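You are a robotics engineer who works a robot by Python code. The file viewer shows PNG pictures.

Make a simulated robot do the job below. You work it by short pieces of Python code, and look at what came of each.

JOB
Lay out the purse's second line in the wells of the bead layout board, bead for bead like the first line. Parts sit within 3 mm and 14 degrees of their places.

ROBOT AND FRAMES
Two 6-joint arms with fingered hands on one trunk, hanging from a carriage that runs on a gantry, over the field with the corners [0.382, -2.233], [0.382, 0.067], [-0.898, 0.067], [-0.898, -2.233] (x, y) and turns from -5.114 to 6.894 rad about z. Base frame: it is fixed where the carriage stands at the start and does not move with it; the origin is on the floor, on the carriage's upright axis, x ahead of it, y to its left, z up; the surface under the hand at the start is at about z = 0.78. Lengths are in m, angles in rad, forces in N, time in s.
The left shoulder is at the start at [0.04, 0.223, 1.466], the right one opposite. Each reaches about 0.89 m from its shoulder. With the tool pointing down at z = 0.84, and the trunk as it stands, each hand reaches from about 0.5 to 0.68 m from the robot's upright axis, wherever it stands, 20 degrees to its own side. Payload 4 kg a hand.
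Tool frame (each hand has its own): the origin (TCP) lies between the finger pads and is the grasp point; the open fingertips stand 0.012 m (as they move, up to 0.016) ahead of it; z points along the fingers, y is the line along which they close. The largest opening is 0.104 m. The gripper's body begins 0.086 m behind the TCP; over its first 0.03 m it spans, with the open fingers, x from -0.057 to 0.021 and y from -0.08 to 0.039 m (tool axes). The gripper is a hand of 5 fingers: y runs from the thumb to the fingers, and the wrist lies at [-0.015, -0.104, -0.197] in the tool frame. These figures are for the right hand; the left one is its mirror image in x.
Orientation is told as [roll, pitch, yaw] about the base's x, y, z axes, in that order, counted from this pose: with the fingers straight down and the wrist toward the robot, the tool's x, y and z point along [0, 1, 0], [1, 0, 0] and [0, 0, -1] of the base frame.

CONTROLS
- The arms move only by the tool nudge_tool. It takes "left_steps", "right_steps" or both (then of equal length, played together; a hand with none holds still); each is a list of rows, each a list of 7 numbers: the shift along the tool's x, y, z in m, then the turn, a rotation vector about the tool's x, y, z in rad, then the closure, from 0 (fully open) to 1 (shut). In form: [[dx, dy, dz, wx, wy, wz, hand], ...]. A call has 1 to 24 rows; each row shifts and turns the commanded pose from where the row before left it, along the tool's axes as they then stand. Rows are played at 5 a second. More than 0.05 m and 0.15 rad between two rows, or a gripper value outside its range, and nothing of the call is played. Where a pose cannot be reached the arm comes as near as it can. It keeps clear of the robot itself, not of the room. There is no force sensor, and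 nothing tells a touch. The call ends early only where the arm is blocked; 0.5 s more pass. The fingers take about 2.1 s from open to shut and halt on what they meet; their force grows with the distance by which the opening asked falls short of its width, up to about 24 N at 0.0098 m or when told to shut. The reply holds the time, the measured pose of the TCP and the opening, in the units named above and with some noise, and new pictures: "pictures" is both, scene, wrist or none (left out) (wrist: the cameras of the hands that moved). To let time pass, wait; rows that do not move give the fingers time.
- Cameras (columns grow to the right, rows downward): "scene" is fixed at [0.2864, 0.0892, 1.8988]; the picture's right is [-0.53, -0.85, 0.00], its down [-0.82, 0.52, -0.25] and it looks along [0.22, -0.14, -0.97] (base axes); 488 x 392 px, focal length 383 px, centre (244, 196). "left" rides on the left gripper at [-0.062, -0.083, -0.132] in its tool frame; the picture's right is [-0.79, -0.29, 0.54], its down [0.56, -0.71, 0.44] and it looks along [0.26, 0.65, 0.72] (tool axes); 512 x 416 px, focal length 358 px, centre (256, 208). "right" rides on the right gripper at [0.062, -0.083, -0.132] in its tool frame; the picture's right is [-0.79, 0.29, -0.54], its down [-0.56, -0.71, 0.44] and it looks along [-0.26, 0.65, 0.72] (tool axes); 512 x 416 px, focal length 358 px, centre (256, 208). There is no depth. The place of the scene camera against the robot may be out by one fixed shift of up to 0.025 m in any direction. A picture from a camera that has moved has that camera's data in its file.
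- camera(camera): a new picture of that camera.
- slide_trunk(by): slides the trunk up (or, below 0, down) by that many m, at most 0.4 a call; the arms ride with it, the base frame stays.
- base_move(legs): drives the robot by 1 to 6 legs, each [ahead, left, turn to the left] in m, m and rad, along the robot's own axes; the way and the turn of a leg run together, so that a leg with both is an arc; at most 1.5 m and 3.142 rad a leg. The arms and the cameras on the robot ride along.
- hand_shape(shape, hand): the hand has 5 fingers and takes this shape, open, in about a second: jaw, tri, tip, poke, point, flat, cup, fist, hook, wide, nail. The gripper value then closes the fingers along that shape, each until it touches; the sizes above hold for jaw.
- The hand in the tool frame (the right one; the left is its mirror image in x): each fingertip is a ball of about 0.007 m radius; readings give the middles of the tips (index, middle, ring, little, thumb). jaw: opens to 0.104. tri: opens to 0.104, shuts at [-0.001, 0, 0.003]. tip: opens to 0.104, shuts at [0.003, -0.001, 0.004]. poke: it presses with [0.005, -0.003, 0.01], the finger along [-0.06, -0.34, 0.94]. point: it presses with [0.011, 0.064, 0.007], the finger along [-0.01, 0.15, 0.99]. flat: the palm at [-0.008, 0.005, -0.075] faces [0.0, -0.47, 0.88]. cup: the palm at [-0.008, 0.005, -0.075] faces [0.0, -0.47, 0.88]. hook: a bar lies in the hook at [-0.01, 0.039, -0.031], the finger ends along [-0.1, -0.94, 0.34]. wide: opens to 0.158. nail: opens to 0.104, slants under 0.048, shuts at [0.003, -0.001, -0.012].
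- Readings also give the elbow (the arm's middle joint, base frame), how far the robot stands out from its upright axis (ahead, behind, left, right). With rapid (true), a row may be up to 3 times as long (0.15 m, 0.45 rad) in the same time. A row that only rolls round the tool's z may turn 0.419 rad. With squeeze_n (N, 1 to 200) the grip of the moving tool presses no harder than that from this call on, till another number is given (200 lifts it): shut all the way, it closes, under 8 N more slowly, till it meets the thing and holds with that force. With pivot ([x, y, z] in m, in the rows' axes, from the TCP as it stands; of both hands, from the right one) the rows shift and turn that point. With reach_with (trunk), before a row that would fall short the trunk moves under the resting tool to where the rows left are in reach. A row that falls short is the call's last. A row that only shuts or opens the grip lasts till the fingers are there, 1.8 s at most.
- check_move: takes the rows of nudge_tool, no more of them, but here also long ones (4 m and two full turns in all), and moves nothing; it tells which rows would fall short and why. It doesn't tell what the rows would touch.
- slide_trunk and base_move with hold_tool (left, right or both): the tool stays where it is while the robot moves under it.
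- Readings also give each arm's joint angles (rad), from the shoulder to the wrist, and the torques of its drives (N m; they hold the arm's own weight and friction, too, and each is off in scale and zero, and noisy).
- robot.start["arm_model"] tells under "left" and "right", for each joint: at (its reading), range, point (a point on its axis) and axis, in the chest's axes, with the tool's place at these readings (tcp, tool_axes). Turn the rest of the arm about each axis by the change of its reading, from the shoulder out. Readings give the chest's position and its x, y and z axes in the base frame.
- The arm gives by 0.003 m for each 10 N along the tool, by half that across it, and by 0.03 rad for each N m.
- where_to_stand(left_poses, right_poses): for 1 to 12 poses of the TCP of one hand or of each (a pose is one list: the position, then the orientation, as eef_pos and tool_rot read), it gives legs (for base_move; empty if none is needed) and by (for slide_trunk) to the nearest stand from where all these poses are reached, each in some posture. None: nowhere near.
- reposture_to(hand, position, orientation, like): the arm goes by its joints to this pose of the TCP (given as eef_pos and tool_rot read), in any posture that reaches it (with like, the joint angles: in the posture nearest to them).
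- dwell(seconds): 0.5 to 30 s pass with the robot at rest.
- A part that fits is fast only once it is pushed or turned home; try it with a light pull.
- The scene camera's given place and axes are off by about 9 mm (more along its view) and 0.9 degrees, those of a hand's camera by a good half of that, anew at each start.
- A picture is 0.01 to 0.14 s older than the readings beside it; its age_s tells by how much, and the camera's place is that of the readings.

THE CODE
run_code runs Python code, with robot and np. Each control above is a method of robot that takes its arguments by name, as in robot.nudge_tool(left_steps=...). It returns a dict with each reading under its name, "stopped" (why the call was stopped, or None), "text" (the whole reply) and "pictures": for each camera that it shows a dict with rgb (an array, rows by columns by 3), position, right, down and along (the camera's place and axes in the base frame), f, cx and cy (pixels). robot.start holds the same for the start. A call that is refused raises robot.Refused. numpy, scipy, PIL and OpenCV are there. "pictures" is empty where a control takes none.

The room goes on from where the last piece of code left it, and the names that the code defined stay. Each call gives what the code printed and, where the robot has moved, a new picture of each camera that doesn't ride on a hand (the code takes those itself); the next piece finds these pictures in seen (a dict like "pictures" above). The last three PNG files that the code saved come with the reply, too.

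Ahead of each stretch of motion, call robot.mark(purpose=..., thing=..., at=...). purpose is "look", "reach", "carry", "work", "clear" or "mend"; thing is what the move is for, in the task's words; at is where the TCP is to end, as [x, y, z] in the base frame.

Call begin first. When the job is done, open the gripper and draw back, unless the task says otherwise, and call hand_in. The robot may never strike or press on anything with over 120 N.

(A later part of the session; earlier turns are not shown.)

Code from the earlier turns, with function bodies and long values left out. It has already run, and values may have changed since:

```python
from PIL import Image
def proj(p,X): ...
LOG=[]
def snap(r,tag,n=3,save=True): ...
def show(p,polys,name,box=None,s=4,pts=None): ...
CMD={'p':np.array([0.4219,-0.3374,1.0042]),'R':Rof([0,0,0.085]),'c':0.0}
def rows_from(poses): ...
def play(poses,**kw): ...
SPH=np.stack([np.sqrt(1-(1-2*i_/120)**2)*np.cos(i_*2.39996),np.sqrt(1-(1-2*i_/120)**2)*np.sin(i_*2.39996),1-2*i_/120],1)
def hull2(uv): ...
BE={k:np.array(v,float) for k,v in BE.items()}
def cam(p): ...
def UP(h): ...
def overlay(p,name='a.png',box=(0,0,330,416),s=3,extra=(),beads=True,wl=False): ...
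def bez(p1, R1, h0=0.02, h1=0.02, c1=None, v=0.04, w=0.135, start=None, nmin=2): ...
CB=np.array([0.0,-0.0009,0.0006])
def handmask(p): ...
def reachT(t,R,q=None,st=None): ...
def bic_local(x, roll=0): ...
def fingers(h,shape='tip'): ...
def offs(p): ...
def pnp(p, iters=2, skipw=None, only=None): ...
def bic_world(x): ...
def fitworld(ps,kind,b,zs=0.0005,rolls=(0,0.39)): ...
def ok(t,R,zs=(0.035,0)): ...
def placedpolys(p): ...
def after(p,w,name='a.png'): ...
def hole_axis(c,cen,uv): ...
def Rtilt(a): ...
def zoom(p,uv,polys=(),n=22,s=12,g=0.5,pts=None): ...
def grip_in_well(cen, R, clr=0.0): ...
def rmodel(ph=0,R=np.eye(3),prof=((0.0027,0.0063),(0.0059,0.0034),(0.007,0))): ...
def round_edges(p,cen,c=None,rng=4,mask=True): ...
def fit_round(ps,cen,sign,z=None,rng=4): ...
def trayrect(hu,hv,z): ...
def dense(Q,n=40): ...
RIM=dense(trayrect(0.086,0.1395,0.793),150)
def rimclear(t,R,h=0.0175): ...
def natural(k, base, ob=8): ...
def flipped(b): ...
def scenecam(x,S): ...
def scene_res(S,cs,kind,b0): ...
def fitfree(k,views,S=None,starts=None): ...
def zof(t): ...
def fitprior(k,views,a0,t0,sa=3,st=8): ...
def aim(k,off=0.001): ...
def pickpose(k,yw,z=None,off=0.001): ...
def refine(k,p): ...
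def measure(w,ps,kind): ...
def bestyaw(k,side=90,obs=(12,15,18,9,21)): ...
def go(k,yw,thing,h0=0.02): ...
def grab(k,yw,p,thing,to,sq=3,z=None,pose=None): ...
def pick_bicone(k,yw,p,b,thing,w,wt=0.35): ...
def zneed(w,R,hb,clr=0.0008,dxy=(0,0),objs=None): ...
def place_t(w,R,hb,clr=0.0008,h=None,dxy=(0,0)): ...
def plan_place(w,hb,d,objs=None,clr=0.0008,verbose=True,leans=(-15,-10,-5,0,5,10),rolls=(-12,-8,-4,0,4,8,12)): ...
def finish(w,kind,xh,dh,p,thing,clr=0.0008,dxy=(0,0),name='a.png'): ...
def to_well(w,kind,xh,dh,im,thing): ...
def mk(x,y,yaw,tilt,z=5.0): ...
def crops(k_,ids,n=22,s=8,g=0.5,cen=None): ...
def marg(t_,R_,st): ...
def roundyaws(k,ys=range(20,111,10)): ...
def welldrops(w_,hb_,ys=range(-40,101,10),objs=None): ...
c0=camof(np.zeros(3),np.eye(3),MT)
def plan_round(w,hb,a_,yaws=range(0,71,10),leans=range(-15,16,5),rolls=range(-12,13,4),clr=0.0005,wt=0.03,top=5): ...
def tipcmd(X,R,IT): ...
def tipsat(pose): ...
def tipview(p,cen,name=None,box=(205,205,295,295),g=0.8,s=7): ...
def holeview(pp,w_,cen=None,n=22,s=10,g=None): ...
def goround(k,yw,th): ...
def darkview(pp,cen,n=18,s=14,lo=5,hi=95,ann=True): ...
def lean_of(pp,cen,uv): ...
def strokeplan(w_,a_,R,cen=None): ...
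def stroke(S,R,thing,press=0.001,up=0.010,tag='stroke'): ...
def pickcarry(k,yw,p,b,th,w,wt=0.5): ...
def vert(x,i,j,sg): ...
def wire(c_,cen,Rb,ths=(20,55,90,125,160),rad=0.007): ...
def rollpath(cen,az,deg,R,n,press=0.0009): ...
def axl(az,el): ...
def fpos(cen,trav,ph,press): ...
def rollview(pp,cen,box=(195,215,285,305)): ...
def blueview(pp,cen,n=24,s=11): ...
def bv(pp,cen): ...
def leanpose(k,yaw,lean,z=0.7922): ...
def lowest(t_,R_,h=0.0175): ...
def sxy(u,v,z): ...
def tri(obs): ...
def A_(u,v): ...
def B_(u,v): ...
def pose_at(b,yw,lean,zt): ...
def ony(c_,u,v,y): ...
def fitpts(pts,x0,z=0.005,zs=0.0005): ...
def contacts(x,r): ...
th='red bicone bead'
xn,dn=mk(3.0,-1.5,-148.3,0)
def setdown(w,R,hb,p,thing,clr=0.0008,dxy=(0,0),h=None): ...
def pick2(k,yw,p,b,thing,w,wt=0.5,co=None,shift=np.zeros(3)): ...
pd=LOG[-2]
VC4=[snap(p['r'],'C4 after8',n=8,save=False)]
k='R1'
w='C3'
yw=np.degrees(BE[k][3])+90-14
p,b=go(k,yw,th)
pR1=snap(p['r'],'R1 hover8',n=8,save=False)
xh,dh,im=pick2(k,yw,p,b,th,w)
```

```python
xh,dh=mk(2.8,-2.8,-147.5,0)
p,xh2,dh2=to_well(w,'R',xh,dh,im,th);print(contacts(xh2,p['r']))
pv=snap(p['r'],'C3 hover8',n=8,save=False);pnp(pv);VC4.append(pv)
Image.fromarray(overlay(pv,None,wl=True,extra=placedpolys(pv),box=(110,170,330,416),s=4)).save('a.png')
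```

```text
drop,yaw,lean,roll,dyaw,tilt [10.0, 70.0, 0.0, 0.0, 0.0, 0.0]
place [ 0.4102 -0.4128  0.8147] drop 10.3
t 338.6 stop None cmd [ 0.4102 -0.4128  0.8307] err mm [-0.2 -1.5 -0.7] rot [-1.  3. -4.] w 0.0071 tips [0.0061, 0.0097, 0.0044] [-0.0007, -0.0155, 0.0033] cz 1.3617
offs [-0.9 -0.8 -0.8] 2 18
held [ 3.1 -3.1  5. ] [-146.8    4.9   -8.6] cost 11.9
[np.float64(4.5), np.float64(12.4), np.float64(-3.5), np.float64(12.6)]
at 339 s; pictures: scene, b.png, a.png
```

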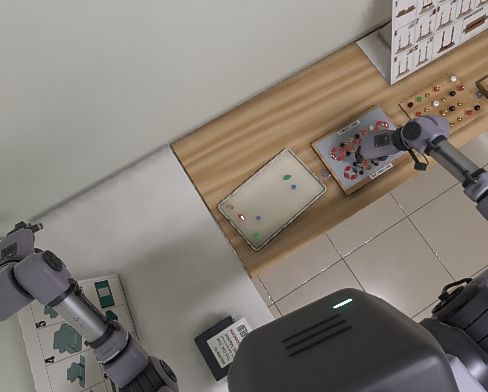

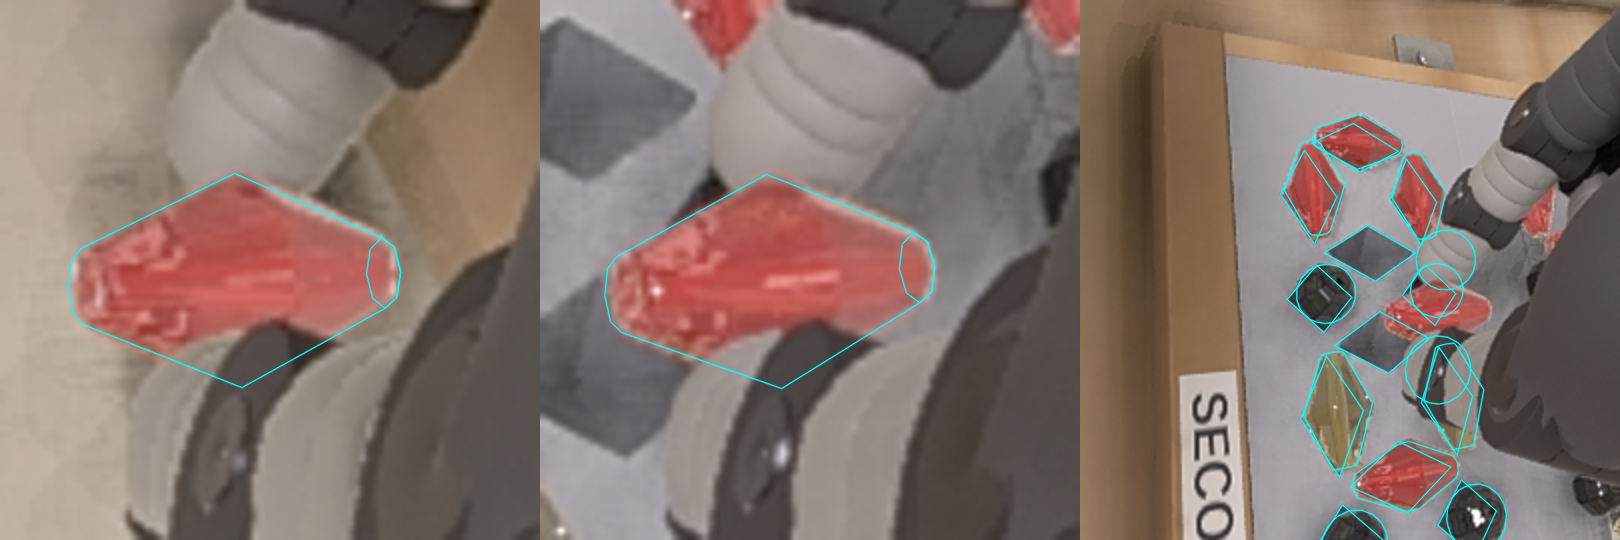

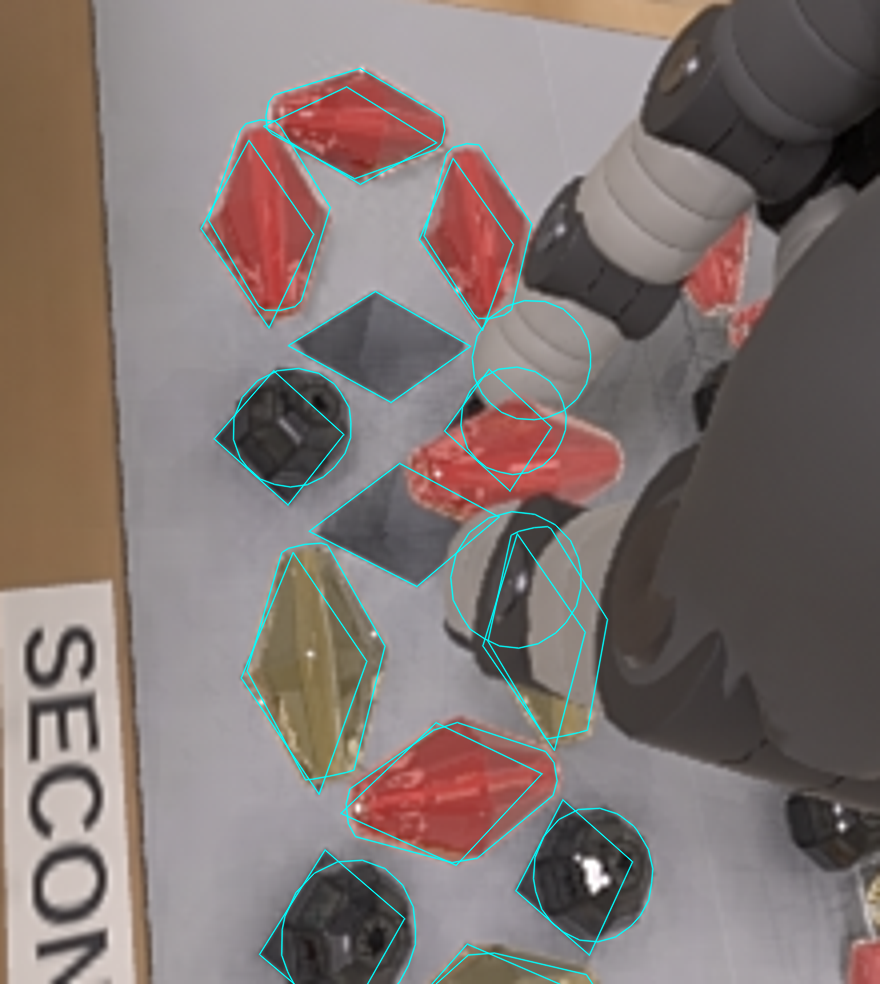

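```python
xh,dh=mk(2.95,-2.95,-146.5,0)
p=finish(w,'R',xh,dh,p,th,clr=0.0007)
pv=snap(p['r'],'C3 after8',n=8,save=False);pnp(pv);VC4.append(pv)
Image.fromarray(overlay(pv,None,wl=False,extra=placedpolys(pv),box=(110,170,330,416),s=4)).save('b.png')
```

```text
drop,yaw,lean,roll,dyaw,tilt [9.8, 71.0, 0.0, 0.0, 2.0, 0.0]
set [ 0.4111 -0.4121  0.8149] drop 9.8
t 339.6 stop None cmd [ 0.4111 -0.4121  0.8149] err mm [-0.6  0.1 -2.2] rot [-1.  3. -1.] w 0.0071 tips [0.0061, 0.0097, 0.0044] [-0.0007, -0.0155, 0.0033] cz 1.3616
t 341.9 stop None cmd [ 0.4111 -0.4121  0.8449] err mm [ 0.6 -2.4 -0.8] rot [-1.  3. -2.] w 0.0181 tips [0.0072, 0.0164, 0.0044] [0.0, -0.0181, 0.0034] cz 1.3616
C3 off mm [-0.2 -0.1  0. ] yaw -2.9 tilt 16.8 angle 17.0 cost 6.6
at 342 s; pictures: scene, a.png, b.png
```

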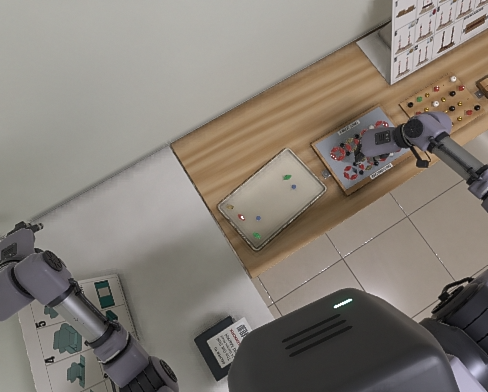

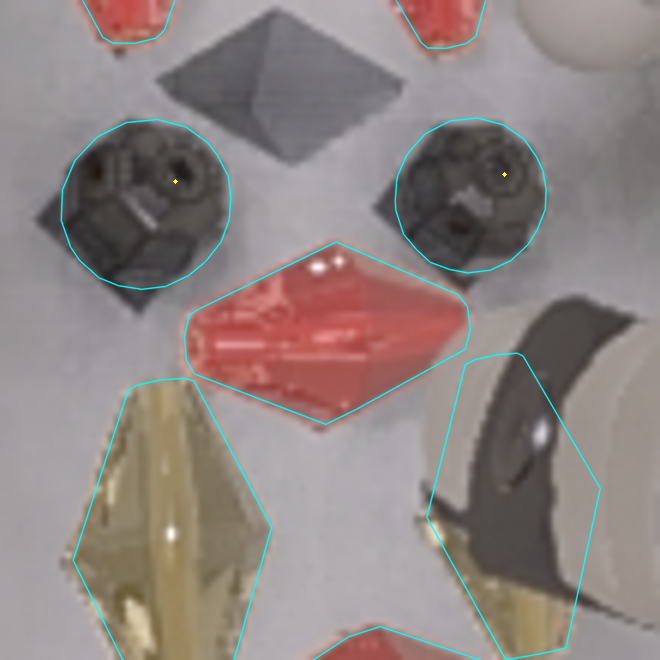

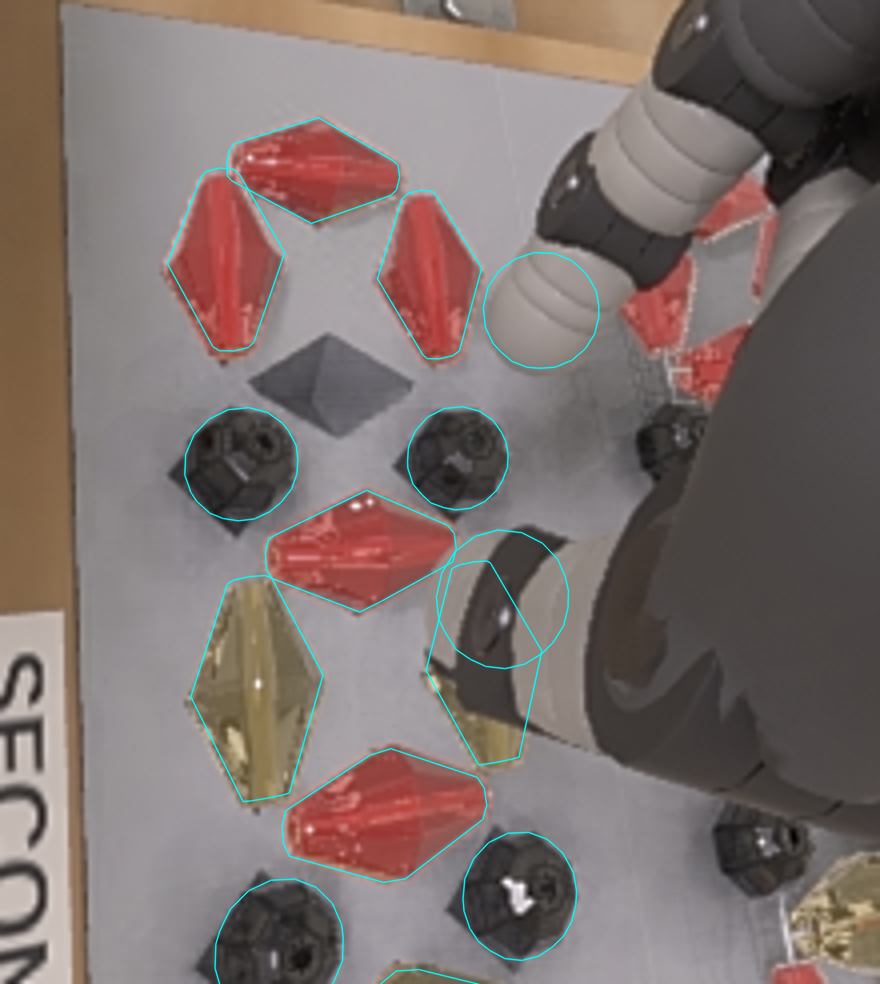

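```python
k='R6';w='C2';yw=np.degrees(BE[k][3])+90-14;print(yw,ok(*pickpose(k,yw)),rimclear(*pickpose(k,yw)))
p,b=go(k,yw,th)
```

```text
94.29322031419835 ok 2.4
t 345.5 stop None cmd [ 0.4681 -0.0178  0.8206] err mm [-0.8 -1.7  0.5] rot [5. 4. 1.] w 0.0183 tips [0.0072, 0.0164, 0.0044] [0.0, -0.0181, 0.0034] cz 1.3616
offs [-1.6 -0.8 -0. ] n 2 own None None clear (np.float64(20.6), 'B1')
refine [-0.6 -0.3  0. ] 0.1 free [-0.4 -0.3  0. ] [16.  5.] 5.7
at 346 s; pictures: scene, b.png
```

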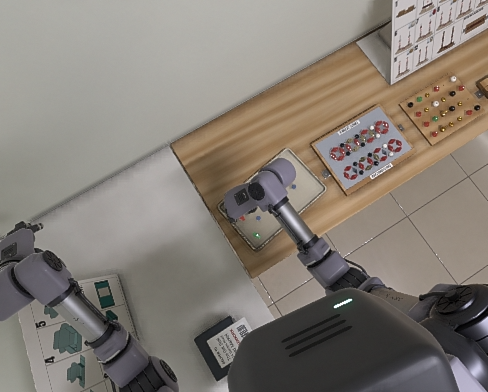

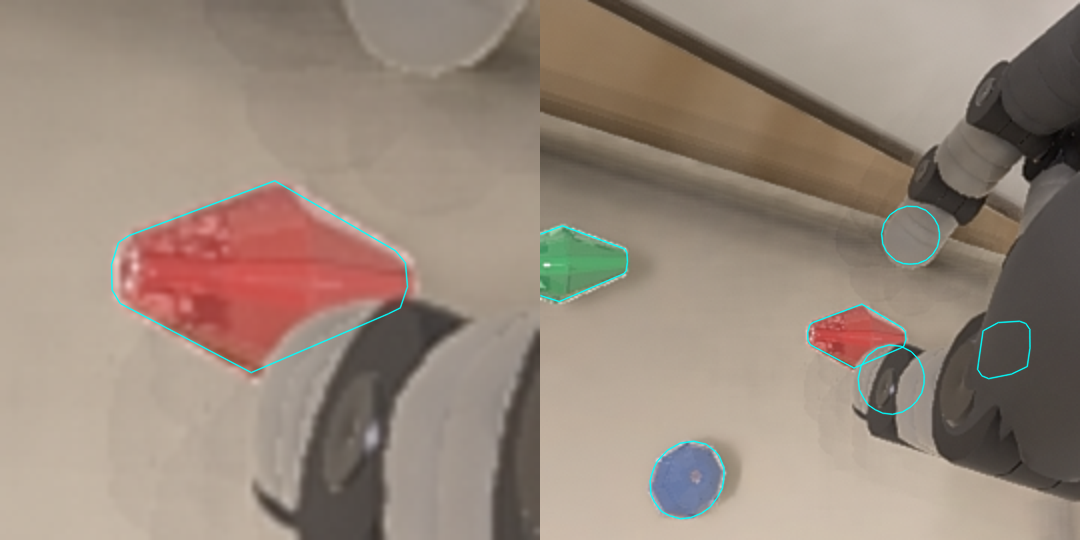

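```python
pR6=snap(p['r'],'R6 hover8',n=8,save=False);pnp(pR6)
xh,dh,im=pick2(k,yw,p,b,th,w,shift=np.array([0,-0.0005,0]))
```

```text
t 346.5 stop None cmd [ 0.469  -0.0179  0.7964] err mm [-1.3 -2.3  1.4] rot [5. 4. 1.] w 0.0184 tips [0.0072, 0.0164, 0.0044] [0.0, -0.0181, 0.0034] cz 1.3617
elbow 7.56 7.67
held [ 2.8 -1.4  4.7] [-157.5    7.9   -2.8] cost 13.4
model [ 4.  -1.2  5.1] [-153.5   -0.4] axial err -0.2
t 347.6 stop None cmd [ 0.469  -0.0179  0.7964] err mm [-1.2 -2.3  1.1] rot [ 5.  4. -0.] w 0.0093 tips [0.0076, 0.0126, 0.0039] [0.0, -0.0132, 0.0033] cz 1.3616
t 348.6 stop None cmd [ 0.469  -0.0179  0.8144] err mm [ 0.3 -2.3 -1.4] rot [4. 2. 1.] w 0.0093 tips [0.0076, 0.0126, 0.0039] [0.0, -0.0132, 0.0033] cz 1.3616
held [ 2.1 -0.4  5. ] [-149.4    5.2   -8.4] cost 8.8
contacts [2.0, 14.0, -4.5, 12.3]
at 349 s; pictures: scene, b.png
```

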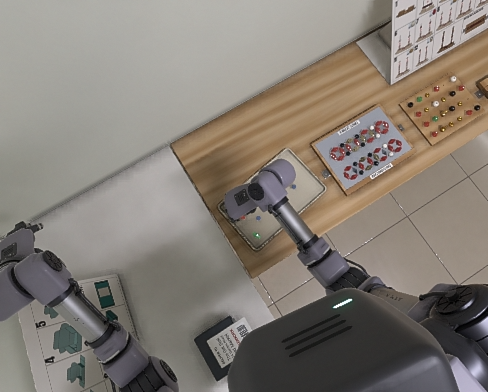

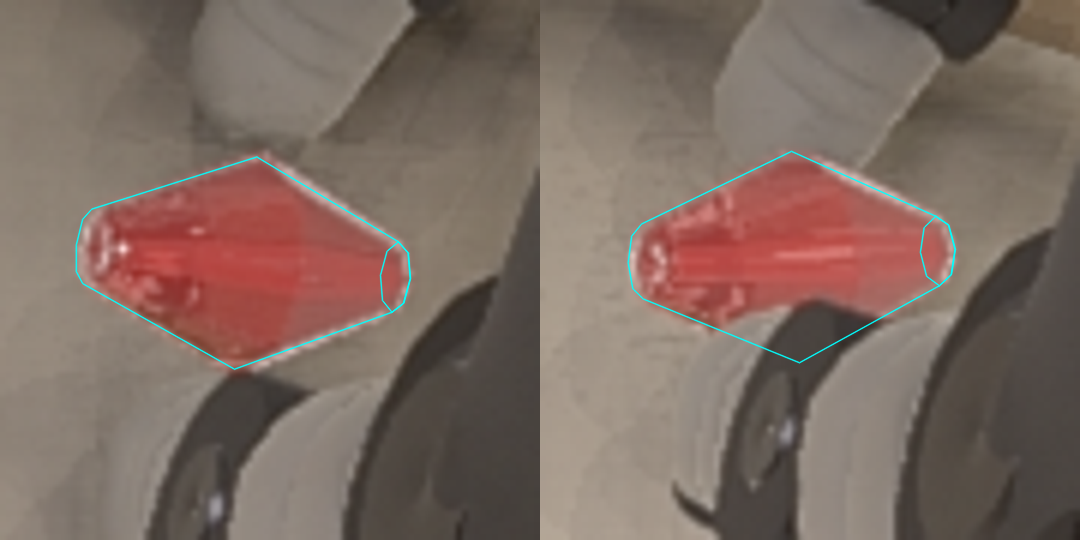

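```python
xh,dh=mk(2.1,-0.4,-147.7,-0.5)
p,xh2,dh2=to_well(w,'R',xh,dh,im,th);print(contacts(xh2,p['r']))
pv=snap(p['r'],'C2 hover8',n=8,save=False);pnp(pv);VC4.append(pv)
Image.fromarray(overlay(pv,None,wl=True,extra=placedpolys(pv),box=(110,170,330,416),s=4)).save('a.png')
```

```text
drop,yaw,lean,roll,dyaw,tilt [10.7, 72.2, 0.0, 0.0, 2.0, 0.0]
place [ 0.4084 -0.3904  0.8155] drop 11.1
t 352.4 stop None cmd [ 0.4084 -0.3904  0.8315] err mm [-1.5 -2.9 -1.3] rot [-1.  3.  2.] w 0.0093 tips [0.0076, 0.0126, 0.0039] [0.0, -0.0132, 0.0033] cz 1.3616
offs [-1.1 -1.7 -1.3] 2 6
held [ 2.3 -0.7  5. ] [-147.4    4.2   36.7] cost 13.0
[np.float64(2.8), np.float64(14.1), np.float64(-4.6), np.float64(12.0)]
at 352 s; pictures: scene, b.png, a.png
```

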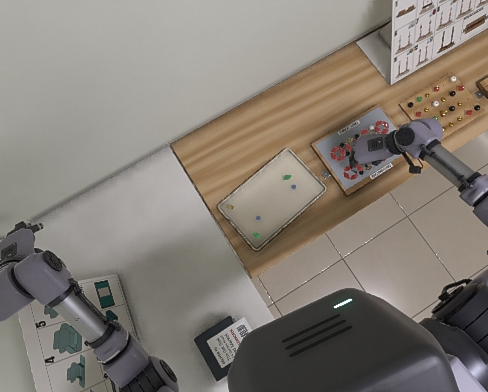

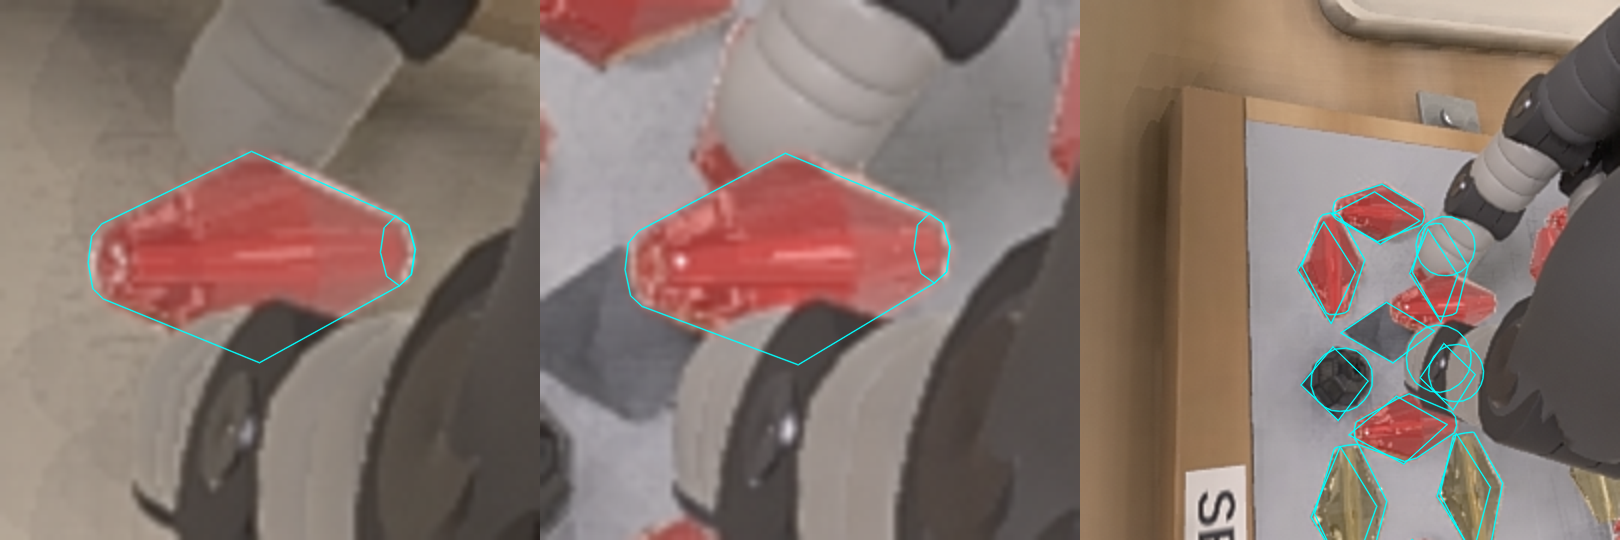

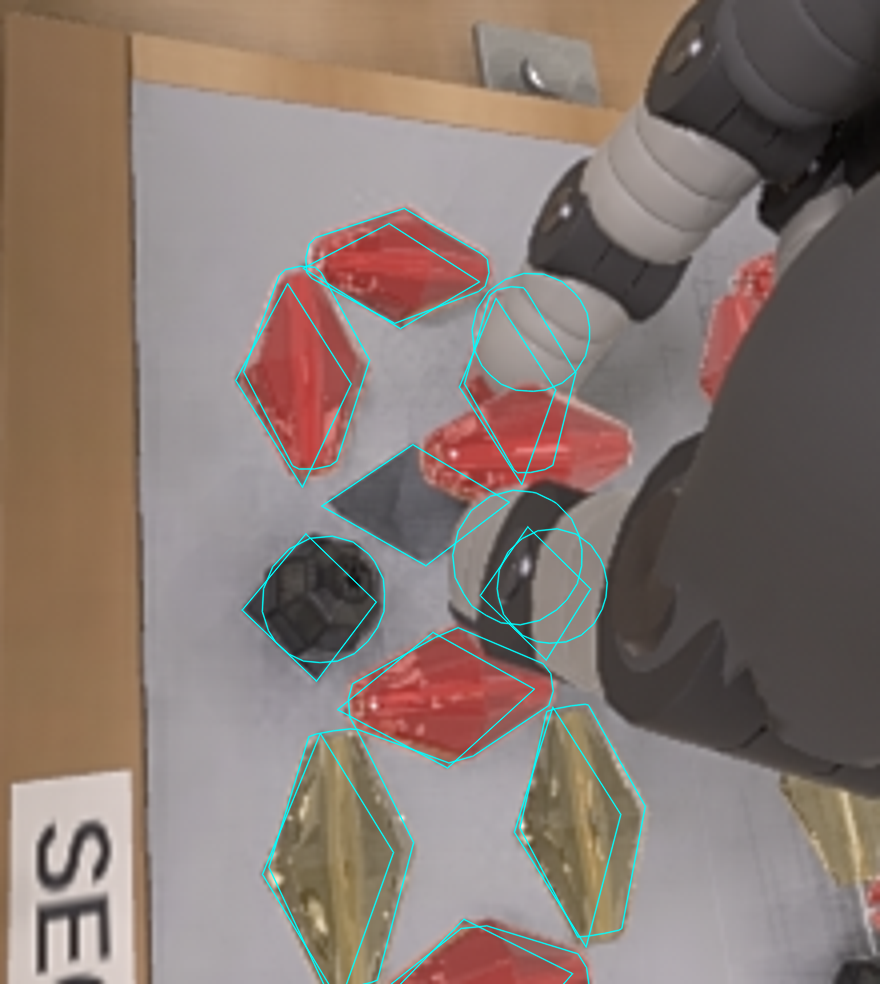

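```python
xh,dh=mk(2.2,-0.55,-146.8,-0.5)
CMD['p']=CMD['p']+np.array([-0.0003,-0.0005,-0.0003])
p=finish(w,'R',xh,dh,p,th,clr=0.0007)
pv=snap(p['r'],'C2 after8',n=8,save=False);pnp(pv);VC4.append(pv)
Image.fromarray(overlay(pv,None,wl=False,extra=placedpolys(pv),box=(110,170,330,416),s=4)).save('b.png')
```

```text
drop,yaw,lean,roll,dyaw,tilt [11.0, 71.3, 0.0, 0.0, 2.0, 0.0]
set [ 0.4094 -0.389   0.8165] drop 11.0
t 353.3 stop None cmd [ 0.4094 -0.389   0.8165] err mm [-0.3 -1.7 -1. ] rot [1. 0. 0.] w 0.0093 tips [0.0076, 0.0126, 0.0039] [0.0, -0.0132, 0.0033] cz 1.3616
t 355.4 stop None cmd [ 0.4094 -0.389   0.8465] err mm [-0.5 -1.4  0.1] rot [ 0. -1.  2.] w 0.0175 tips [0.0068, 0.0162, 0.0052] [0.0001, -0.0175, 0.0033] cz 1.3616
C2 off mm [-0.  -0.3  0. ] yaw -7.6 tilt 26.4 angle 27.4 cost 15.0
at 355 s; pictures: scene, a.png, b.png
```

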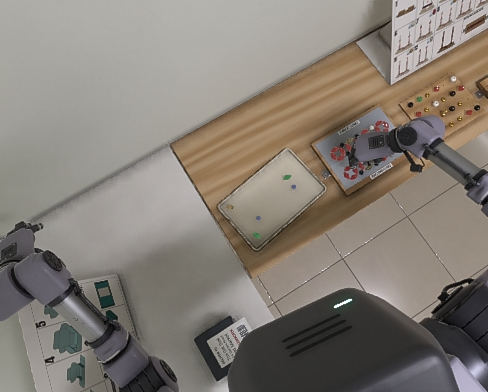

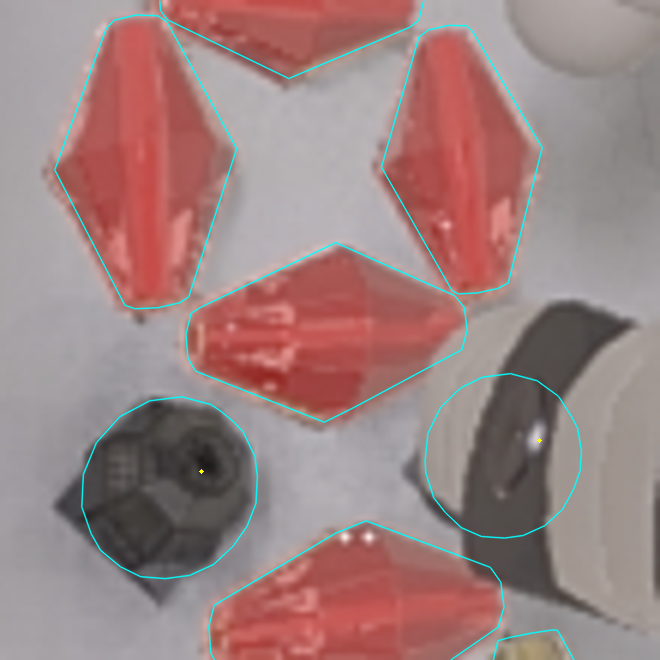

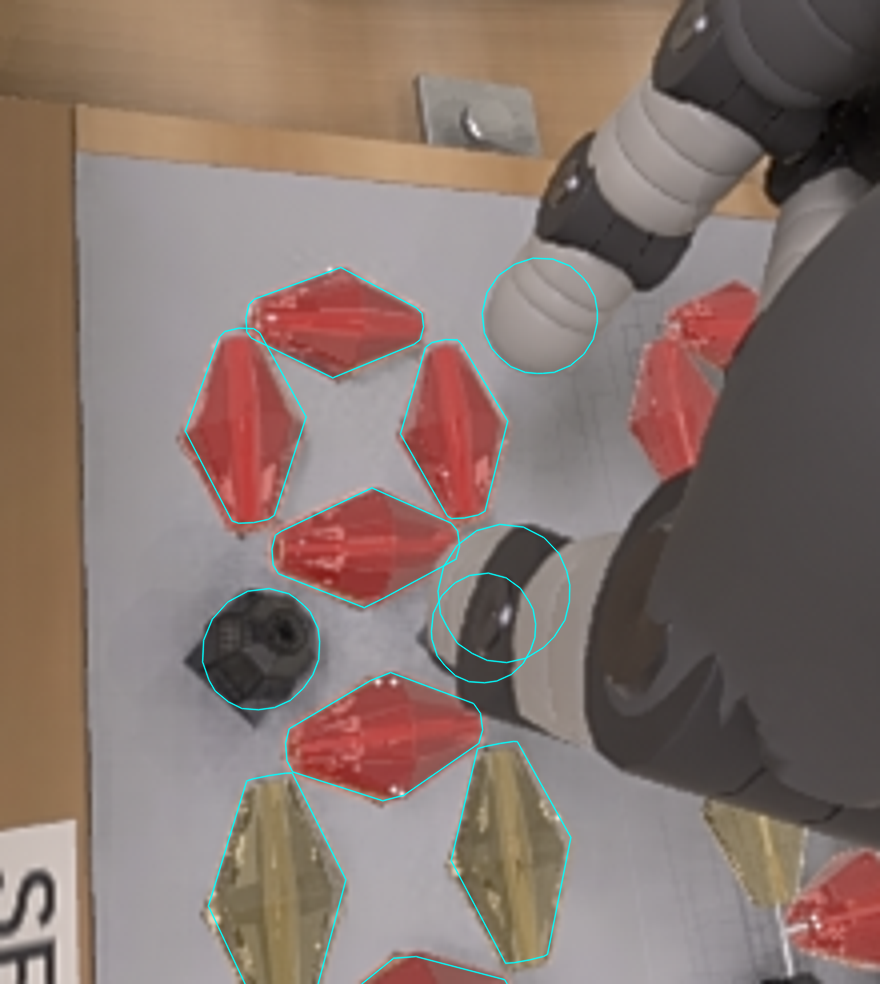

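```python
k='G1';w='C6';th='gold bicone bead'
vs=[pR1]
for i,pp in enumerate(LOG):
    if pp['tag'] in('K1 down','R1 down','R3 hover','R1 lift') and i>90:
        pnp(pp);uv=proj(cam(pp),BE[k][:3]);print(i,pp['tag'],uv.round())
        if 45<uv[0]<465 and 45<uv[1]<370 and not handmask(pp)[int(uv[1]),int(uv[0])]:vs.append(pp)
for tl_ in(0,-0.37):
    b0=BE[k].copy();b0[4]=tl_;x,cost=fitworld(vs,'G',b0);print(x[:3],np.degrees(x[3:]),cost)
print(BE[k][:3],np.degrees(BE[k][3:]))
Image.fromarray(np.hstack([zoom(pp,proj(cam(pp),x[:3]),[hull2(proj(cam(pp),bic_world(x)))],n=25,s=7,g=0.8) for pp in vs[:5]])).save('a.png')
c_=cam(pR1);q_=dict(pR1);q_['rgb']=255*np.clip((pR1['rgb']-40)/150,0,1)
sel=RIM[(RIM[:,0]>0.45)&(RIM[:,1]>-0.05)][::4]
t_,R_=pickpose(k,128);F=fingers(0.0175);C=F[:,:3]@R_.T+t_+CB
show(q_,[hull2(proj(c_,C[0]+SPH*0.007))]+[proj(c_,C[[12,24,36]])],'b.png',(100,140,270,270),8,proj(c_,sel))
```

```text
105 K1 down [265. 186.]
188 R3 hover [280. 159.]
198 R1 down [203. 201.]
200 R1 lift [188. 216.]
[ 0.5087 -0.0087  0.7921] [ 51.2851 -23.3508   1.9383] 44.61486988655309
[ 0.5087 -0.0087  0.7921] [ 51.2862 -23.3607   1.9409] 44.816157021354186
[ 0.5098 -0.0069  0.7921] [ 51.9103 -14.531 ]
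at 355 s; pictures: a.png, b.png
```

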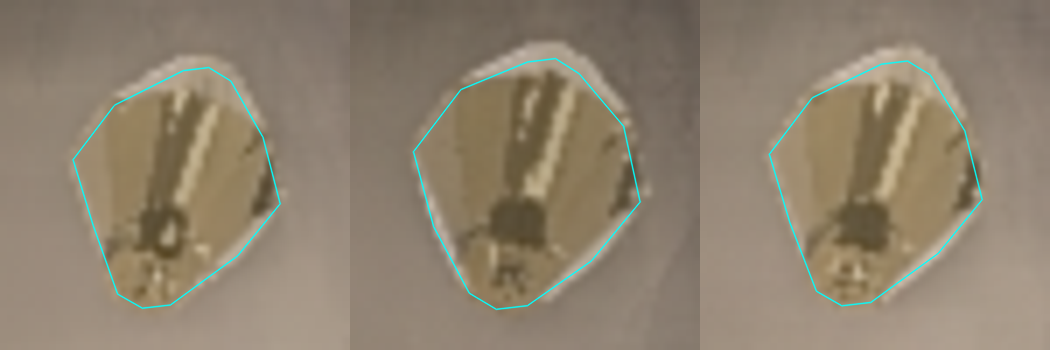

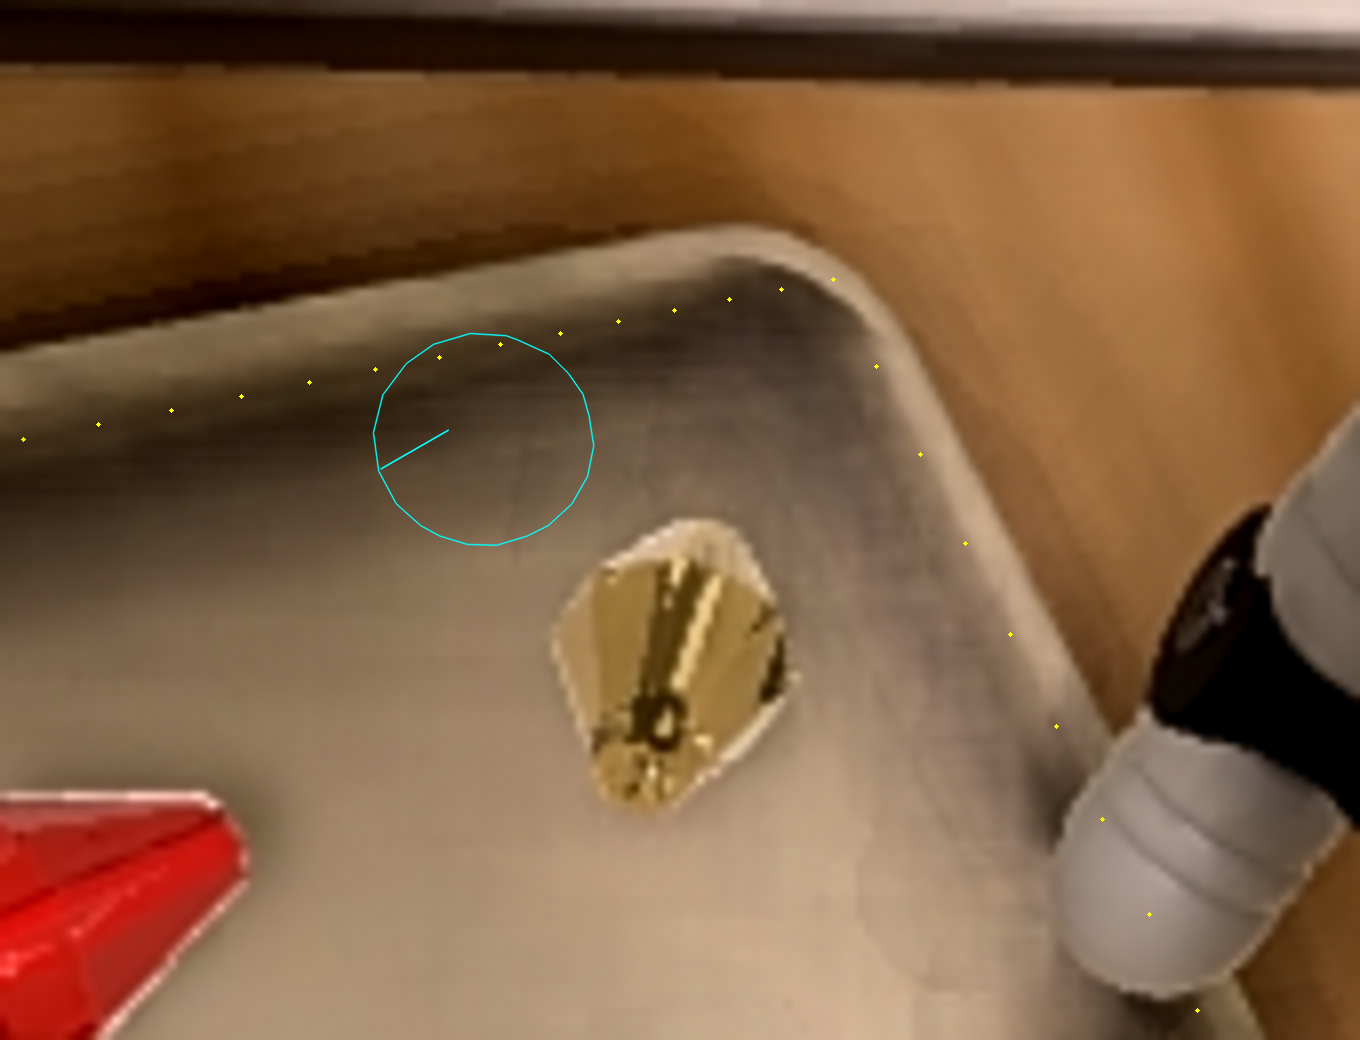

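```python
BE[k]=np.array([0.5092,-0.0078,0.7921,np.radians(51.5),np.radians(-21)])
for y_ in(126,129,132):
    t_,R_=pickpose(k,y_);print(y_,[float(rimclear(t_,R_,h)) for h in(0.0175,0.0155,0.015)],ok(t_,R_),reachT(t_,R_)[:2])
xg,dg=mk(2.3,-1.5,-145,-19)
R_,dr=plan_place('C6',xg[:3],dg);print(ok(place_t('C6',R_,xg[:3])[0],R_),reachT(place_t('C6',R_,xg[:3])[0],R_)[:2])
R_,dr=plan_place('C6',xn[:3],dn);print(ok(place_t('C6',R_,xn[:3])[0],R_),reachT(place_t('C6',R_,xn[:3])[0],R_)[:2])
# height of the white counter to the left
cR=cam(pR6);Image.fromarray(np.hstack([np.clip(pR6['rgb'],0,255),np.clip(pR1['rgb'],0,255)]).astype(np.uint8)).resize((1536,624),Image.BICUBIC).save('b.png')
```

```text
126 [-0.8, 0.4, 0.9] ok (np.True_, np.float64(0.0818877868511549))
129 [-0.4, 0.7, 1.2] ok (np.True_, np.float64(0.07387737032928877))
132 [-0.5, 1.1, 1.6] ok (np.True_, np.float64(0.06949457450937785))
drop,yaw,lean,roll,dyaw,tilt [10.7, 68.8, -20.0, 0.0, 0.0, 0.0]
ok (np.True_, np.float64(0.06826482632723926))
drop,yaw,lean,roll,dyaw,tilt [11.2, 70.8, 0.0, -4.0, 0.0, 1.0]
ok (np.True_, np.float64(0.03879600505680124))
at 355 s; pictures: scene, b.png
```

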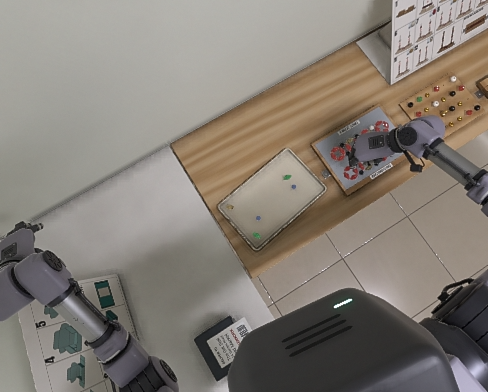

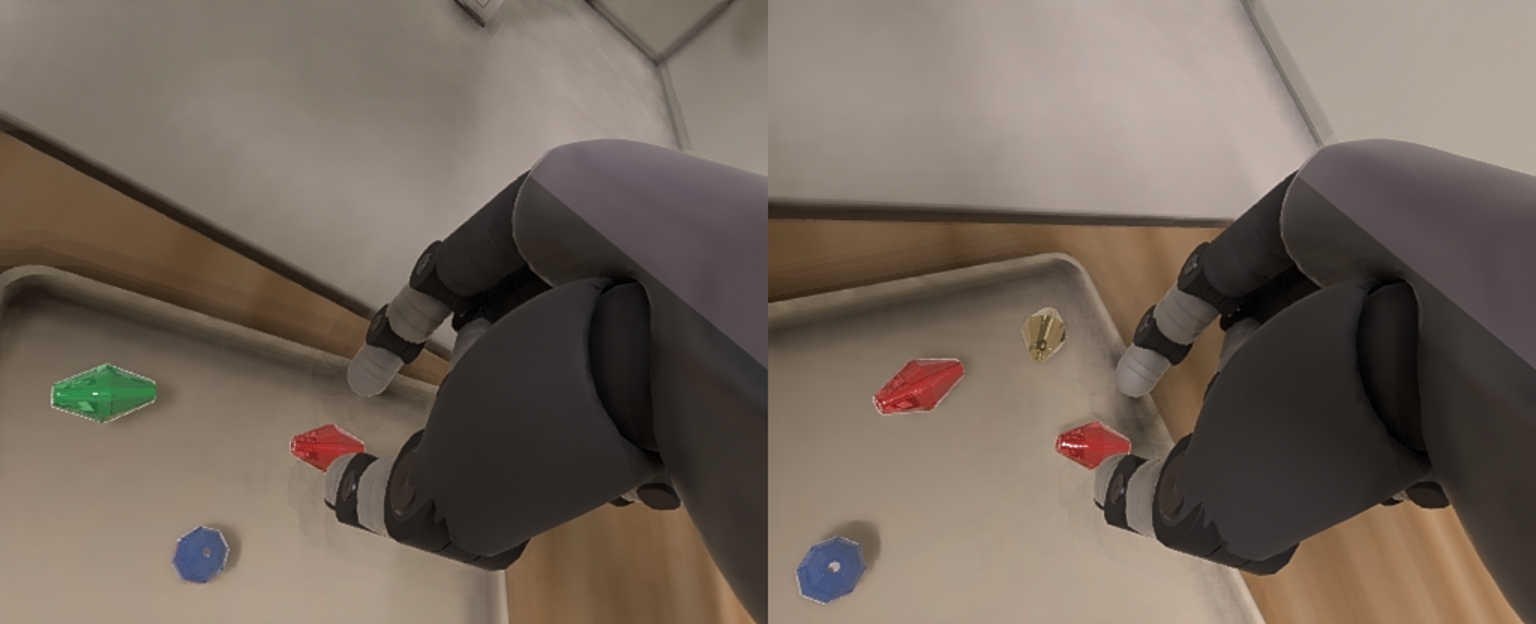

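```python
yw=129;CG=0.844
t_,R_=pickpose(k,yw);robot.mark(purpose='reach',thing=th,at=[float(v) for v in t_])
a=bez(t_+UP(0.024),R_,0.02,0.025,c1=CG,v=0.04);assert 'every row' in robot.check_move(right_steps=rows_from(a))['text']
r=play(a);p=snap(r,'G1 hover',n=6,save=False);pnp(p);print('offs',(offs(p)*1000).round(1),list(p['ob']))
b,im0=refine(k,p);Image.fromarray(np.hstack([im0,overlay(p,None,box=(60,130,330,400),s=2)])).save('b.png')
```

```text
t 358.9 stop None cmd [ 0.5114 -0.0035  0.8206] err mm [ 0.2 -0.9 -0.7] rot [ 4.  4. -1.] w 0.0148 tips [0.007, 0.014, 0.0055] [-0.0002, -0.0155, 0.003] cz 1.3616
offs [-1.2 -0.9  0.4] ['B1', 'V2']
refine [ 0.2 -1.2  0. ] -0.1 free [ 0.7 -0.9  0. ] [ 50. -18.] 4.9
at 359 s; pictures: scene, b.png
```

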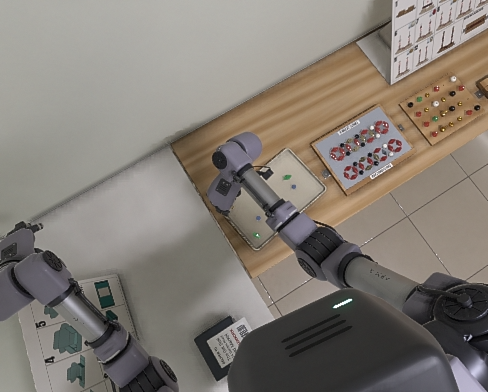

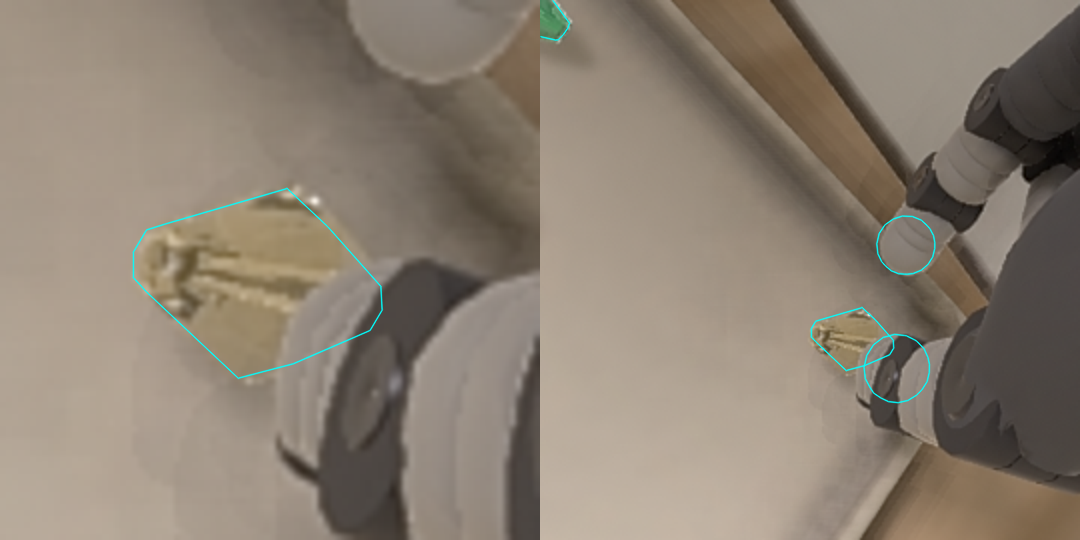

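```python
b[:2]=BE[k][:2]+[0.0006,-0.0009];BE[k][3]=np.radians(50.7);BE[k][4]=np.radians(-20);yw=126
xh,dh,im=pick2(k,yw,p,b,th,w,wt=1.0,co=CG)
```

```text
t 360.0 stop None cmd [ 0.5131 -0.0038  0.7962] err mm [-0.3 -1.   0.8] rot [2. 3. 3.] w 0.0149 tips [0.007, 0.014, 0.0055] [-0.0002, -0.0155, 0.003] cz 1.3617
elbow 6.78 7.21
held [ 4.9 -2.2  4.7] [-149.   -26.3   -3.2] cost 18.9
model [ 4.5 -2.1  4.9] [-152.9  -20. ] axial err 2.0
t 360.4 stop None cmd [ 0.5119 -0.0054  0.7962] err mm [ 0.4 -1.3  0.3] rot [3. 1. 3.] w 0.0148 tips [0.007, 0.014, 0.0055] [-0.0002, -0.0155, 0.003] cz 1.3616
t 361.3 stop None cmd [ 0.5119 -0.0054  0.7962] err mm [ 0.5 -1.3  0.2] rot [3. 1. 3.] w 0.0097 tips [0.0059, 0.0109, 0.004] [0.0, -0.0145, 0.0024] cz 1.3616
t 362.3 stop None cmd [ 0.5119 -0.0054  0.8142] err mm [ 0.3 -1.1  1.5] rot [ 4. -0.  2.] w 0.0092 tips [0.0059, 0.0109, 0.0048] [0.0, -0.0145, 0.0024] cz 1.3616
held [ 2.3 -1.7  5. ] [-144.8  -25.9  -10.6] cost 19.3
contacts [3.8, 12.5, -6.1, 11.8]
at 362 s; pictures: scene, b.png
```

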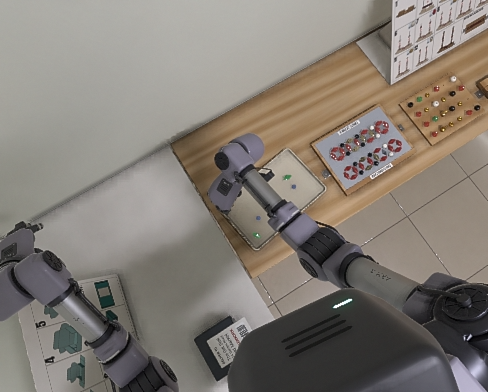

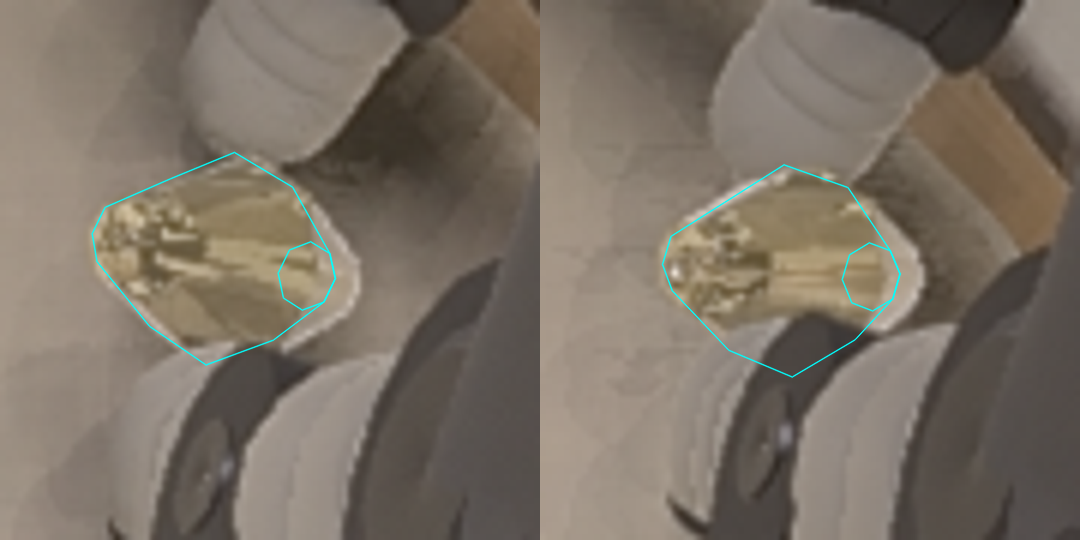

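```python
pts=[(662,262),(672,230),(720,198),(785,170),(835,175),(880,207),(919,250),(924,280),(911,310),(880,330),(702,328),(675,300)]
x,cost=fitpts([(200+(u-540)/6,240+v/6) for u,v in pts],mk(2,-1.7,-145,-20)[0]);print((x[:3]*1000).round(1),np.degrees(x[3:]).round(1),cost,[float(v) for v in contacts(x,LOG[-1]['r'])])
Vv,d=bic_local(x,x[5]);q_=dict(LOG[-1]);q_['rgb']=255*(q_['rgb']/255)**0.7
im=show(q_,[hull2(proj(c0,Vv)),proj(c0,Vv[16:])],'b.png',(200,240,290,330),6)
```

```text
[ 1.5 -1.3  4.8] [-147.3  -16.7   21.6] 5.319267256291093 [2.8, 12.6, -6.3, 12.0]
at 362 s; pictures: b.png
```

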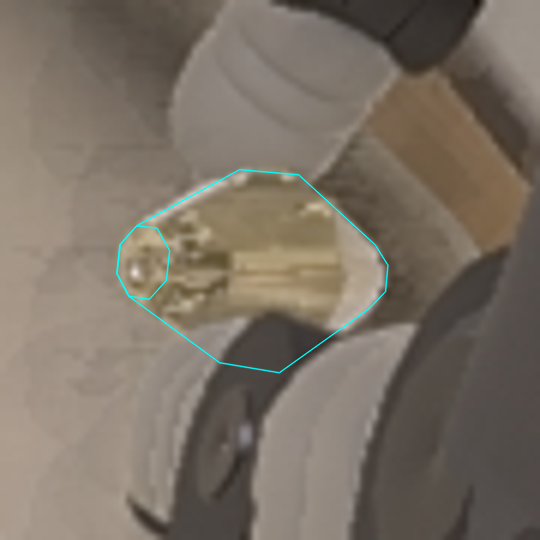

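```python
xh,dh=mk(1.6,-1.4,-146,-19)
p,xh2,dh2=to_well(w,'G',xh,dh,im,th);print(contacts(xh2,p['r']))
pv=snap(p['r'],'C6 hover8',n=8,save=False);pnp(pv);VC4.append(pv)
Image.fromarray(overlay(pv,None,wl=True,extra=placedpolys(pv),box=(110,150,330,396),s=4)).save('a.png')
```

```text
drop,yaw,lean,roll,dyaw,tilt [10.8, 73.0, -15.0, 4.0, 2.0, -6.0]
place [ 0.4072 -0.5006  0.817 ] drop 12.4
t 367.4 stop None cmd [ 0.4072 -0.5006  0.833 ] err mm [ 2.1 -1.2 -0.5] rot [ 2. -2.  1.] w 0.009 tips [0.0059, 0.0109, 0.0048] [0.0, -0.0145, 0.0024] cz 1.3616
offs [ 0.3 -0.1 -1. ] 0 10
held [ 2.8 -2.   5. ] [-147.   -27.7   -8.8] cost 13.6
[np.float64(3.8), np.float64(12.7), np.float64(-5.1), np.float64(12.0)]
at 367 s; pictures: scene, b.png, a.png
```

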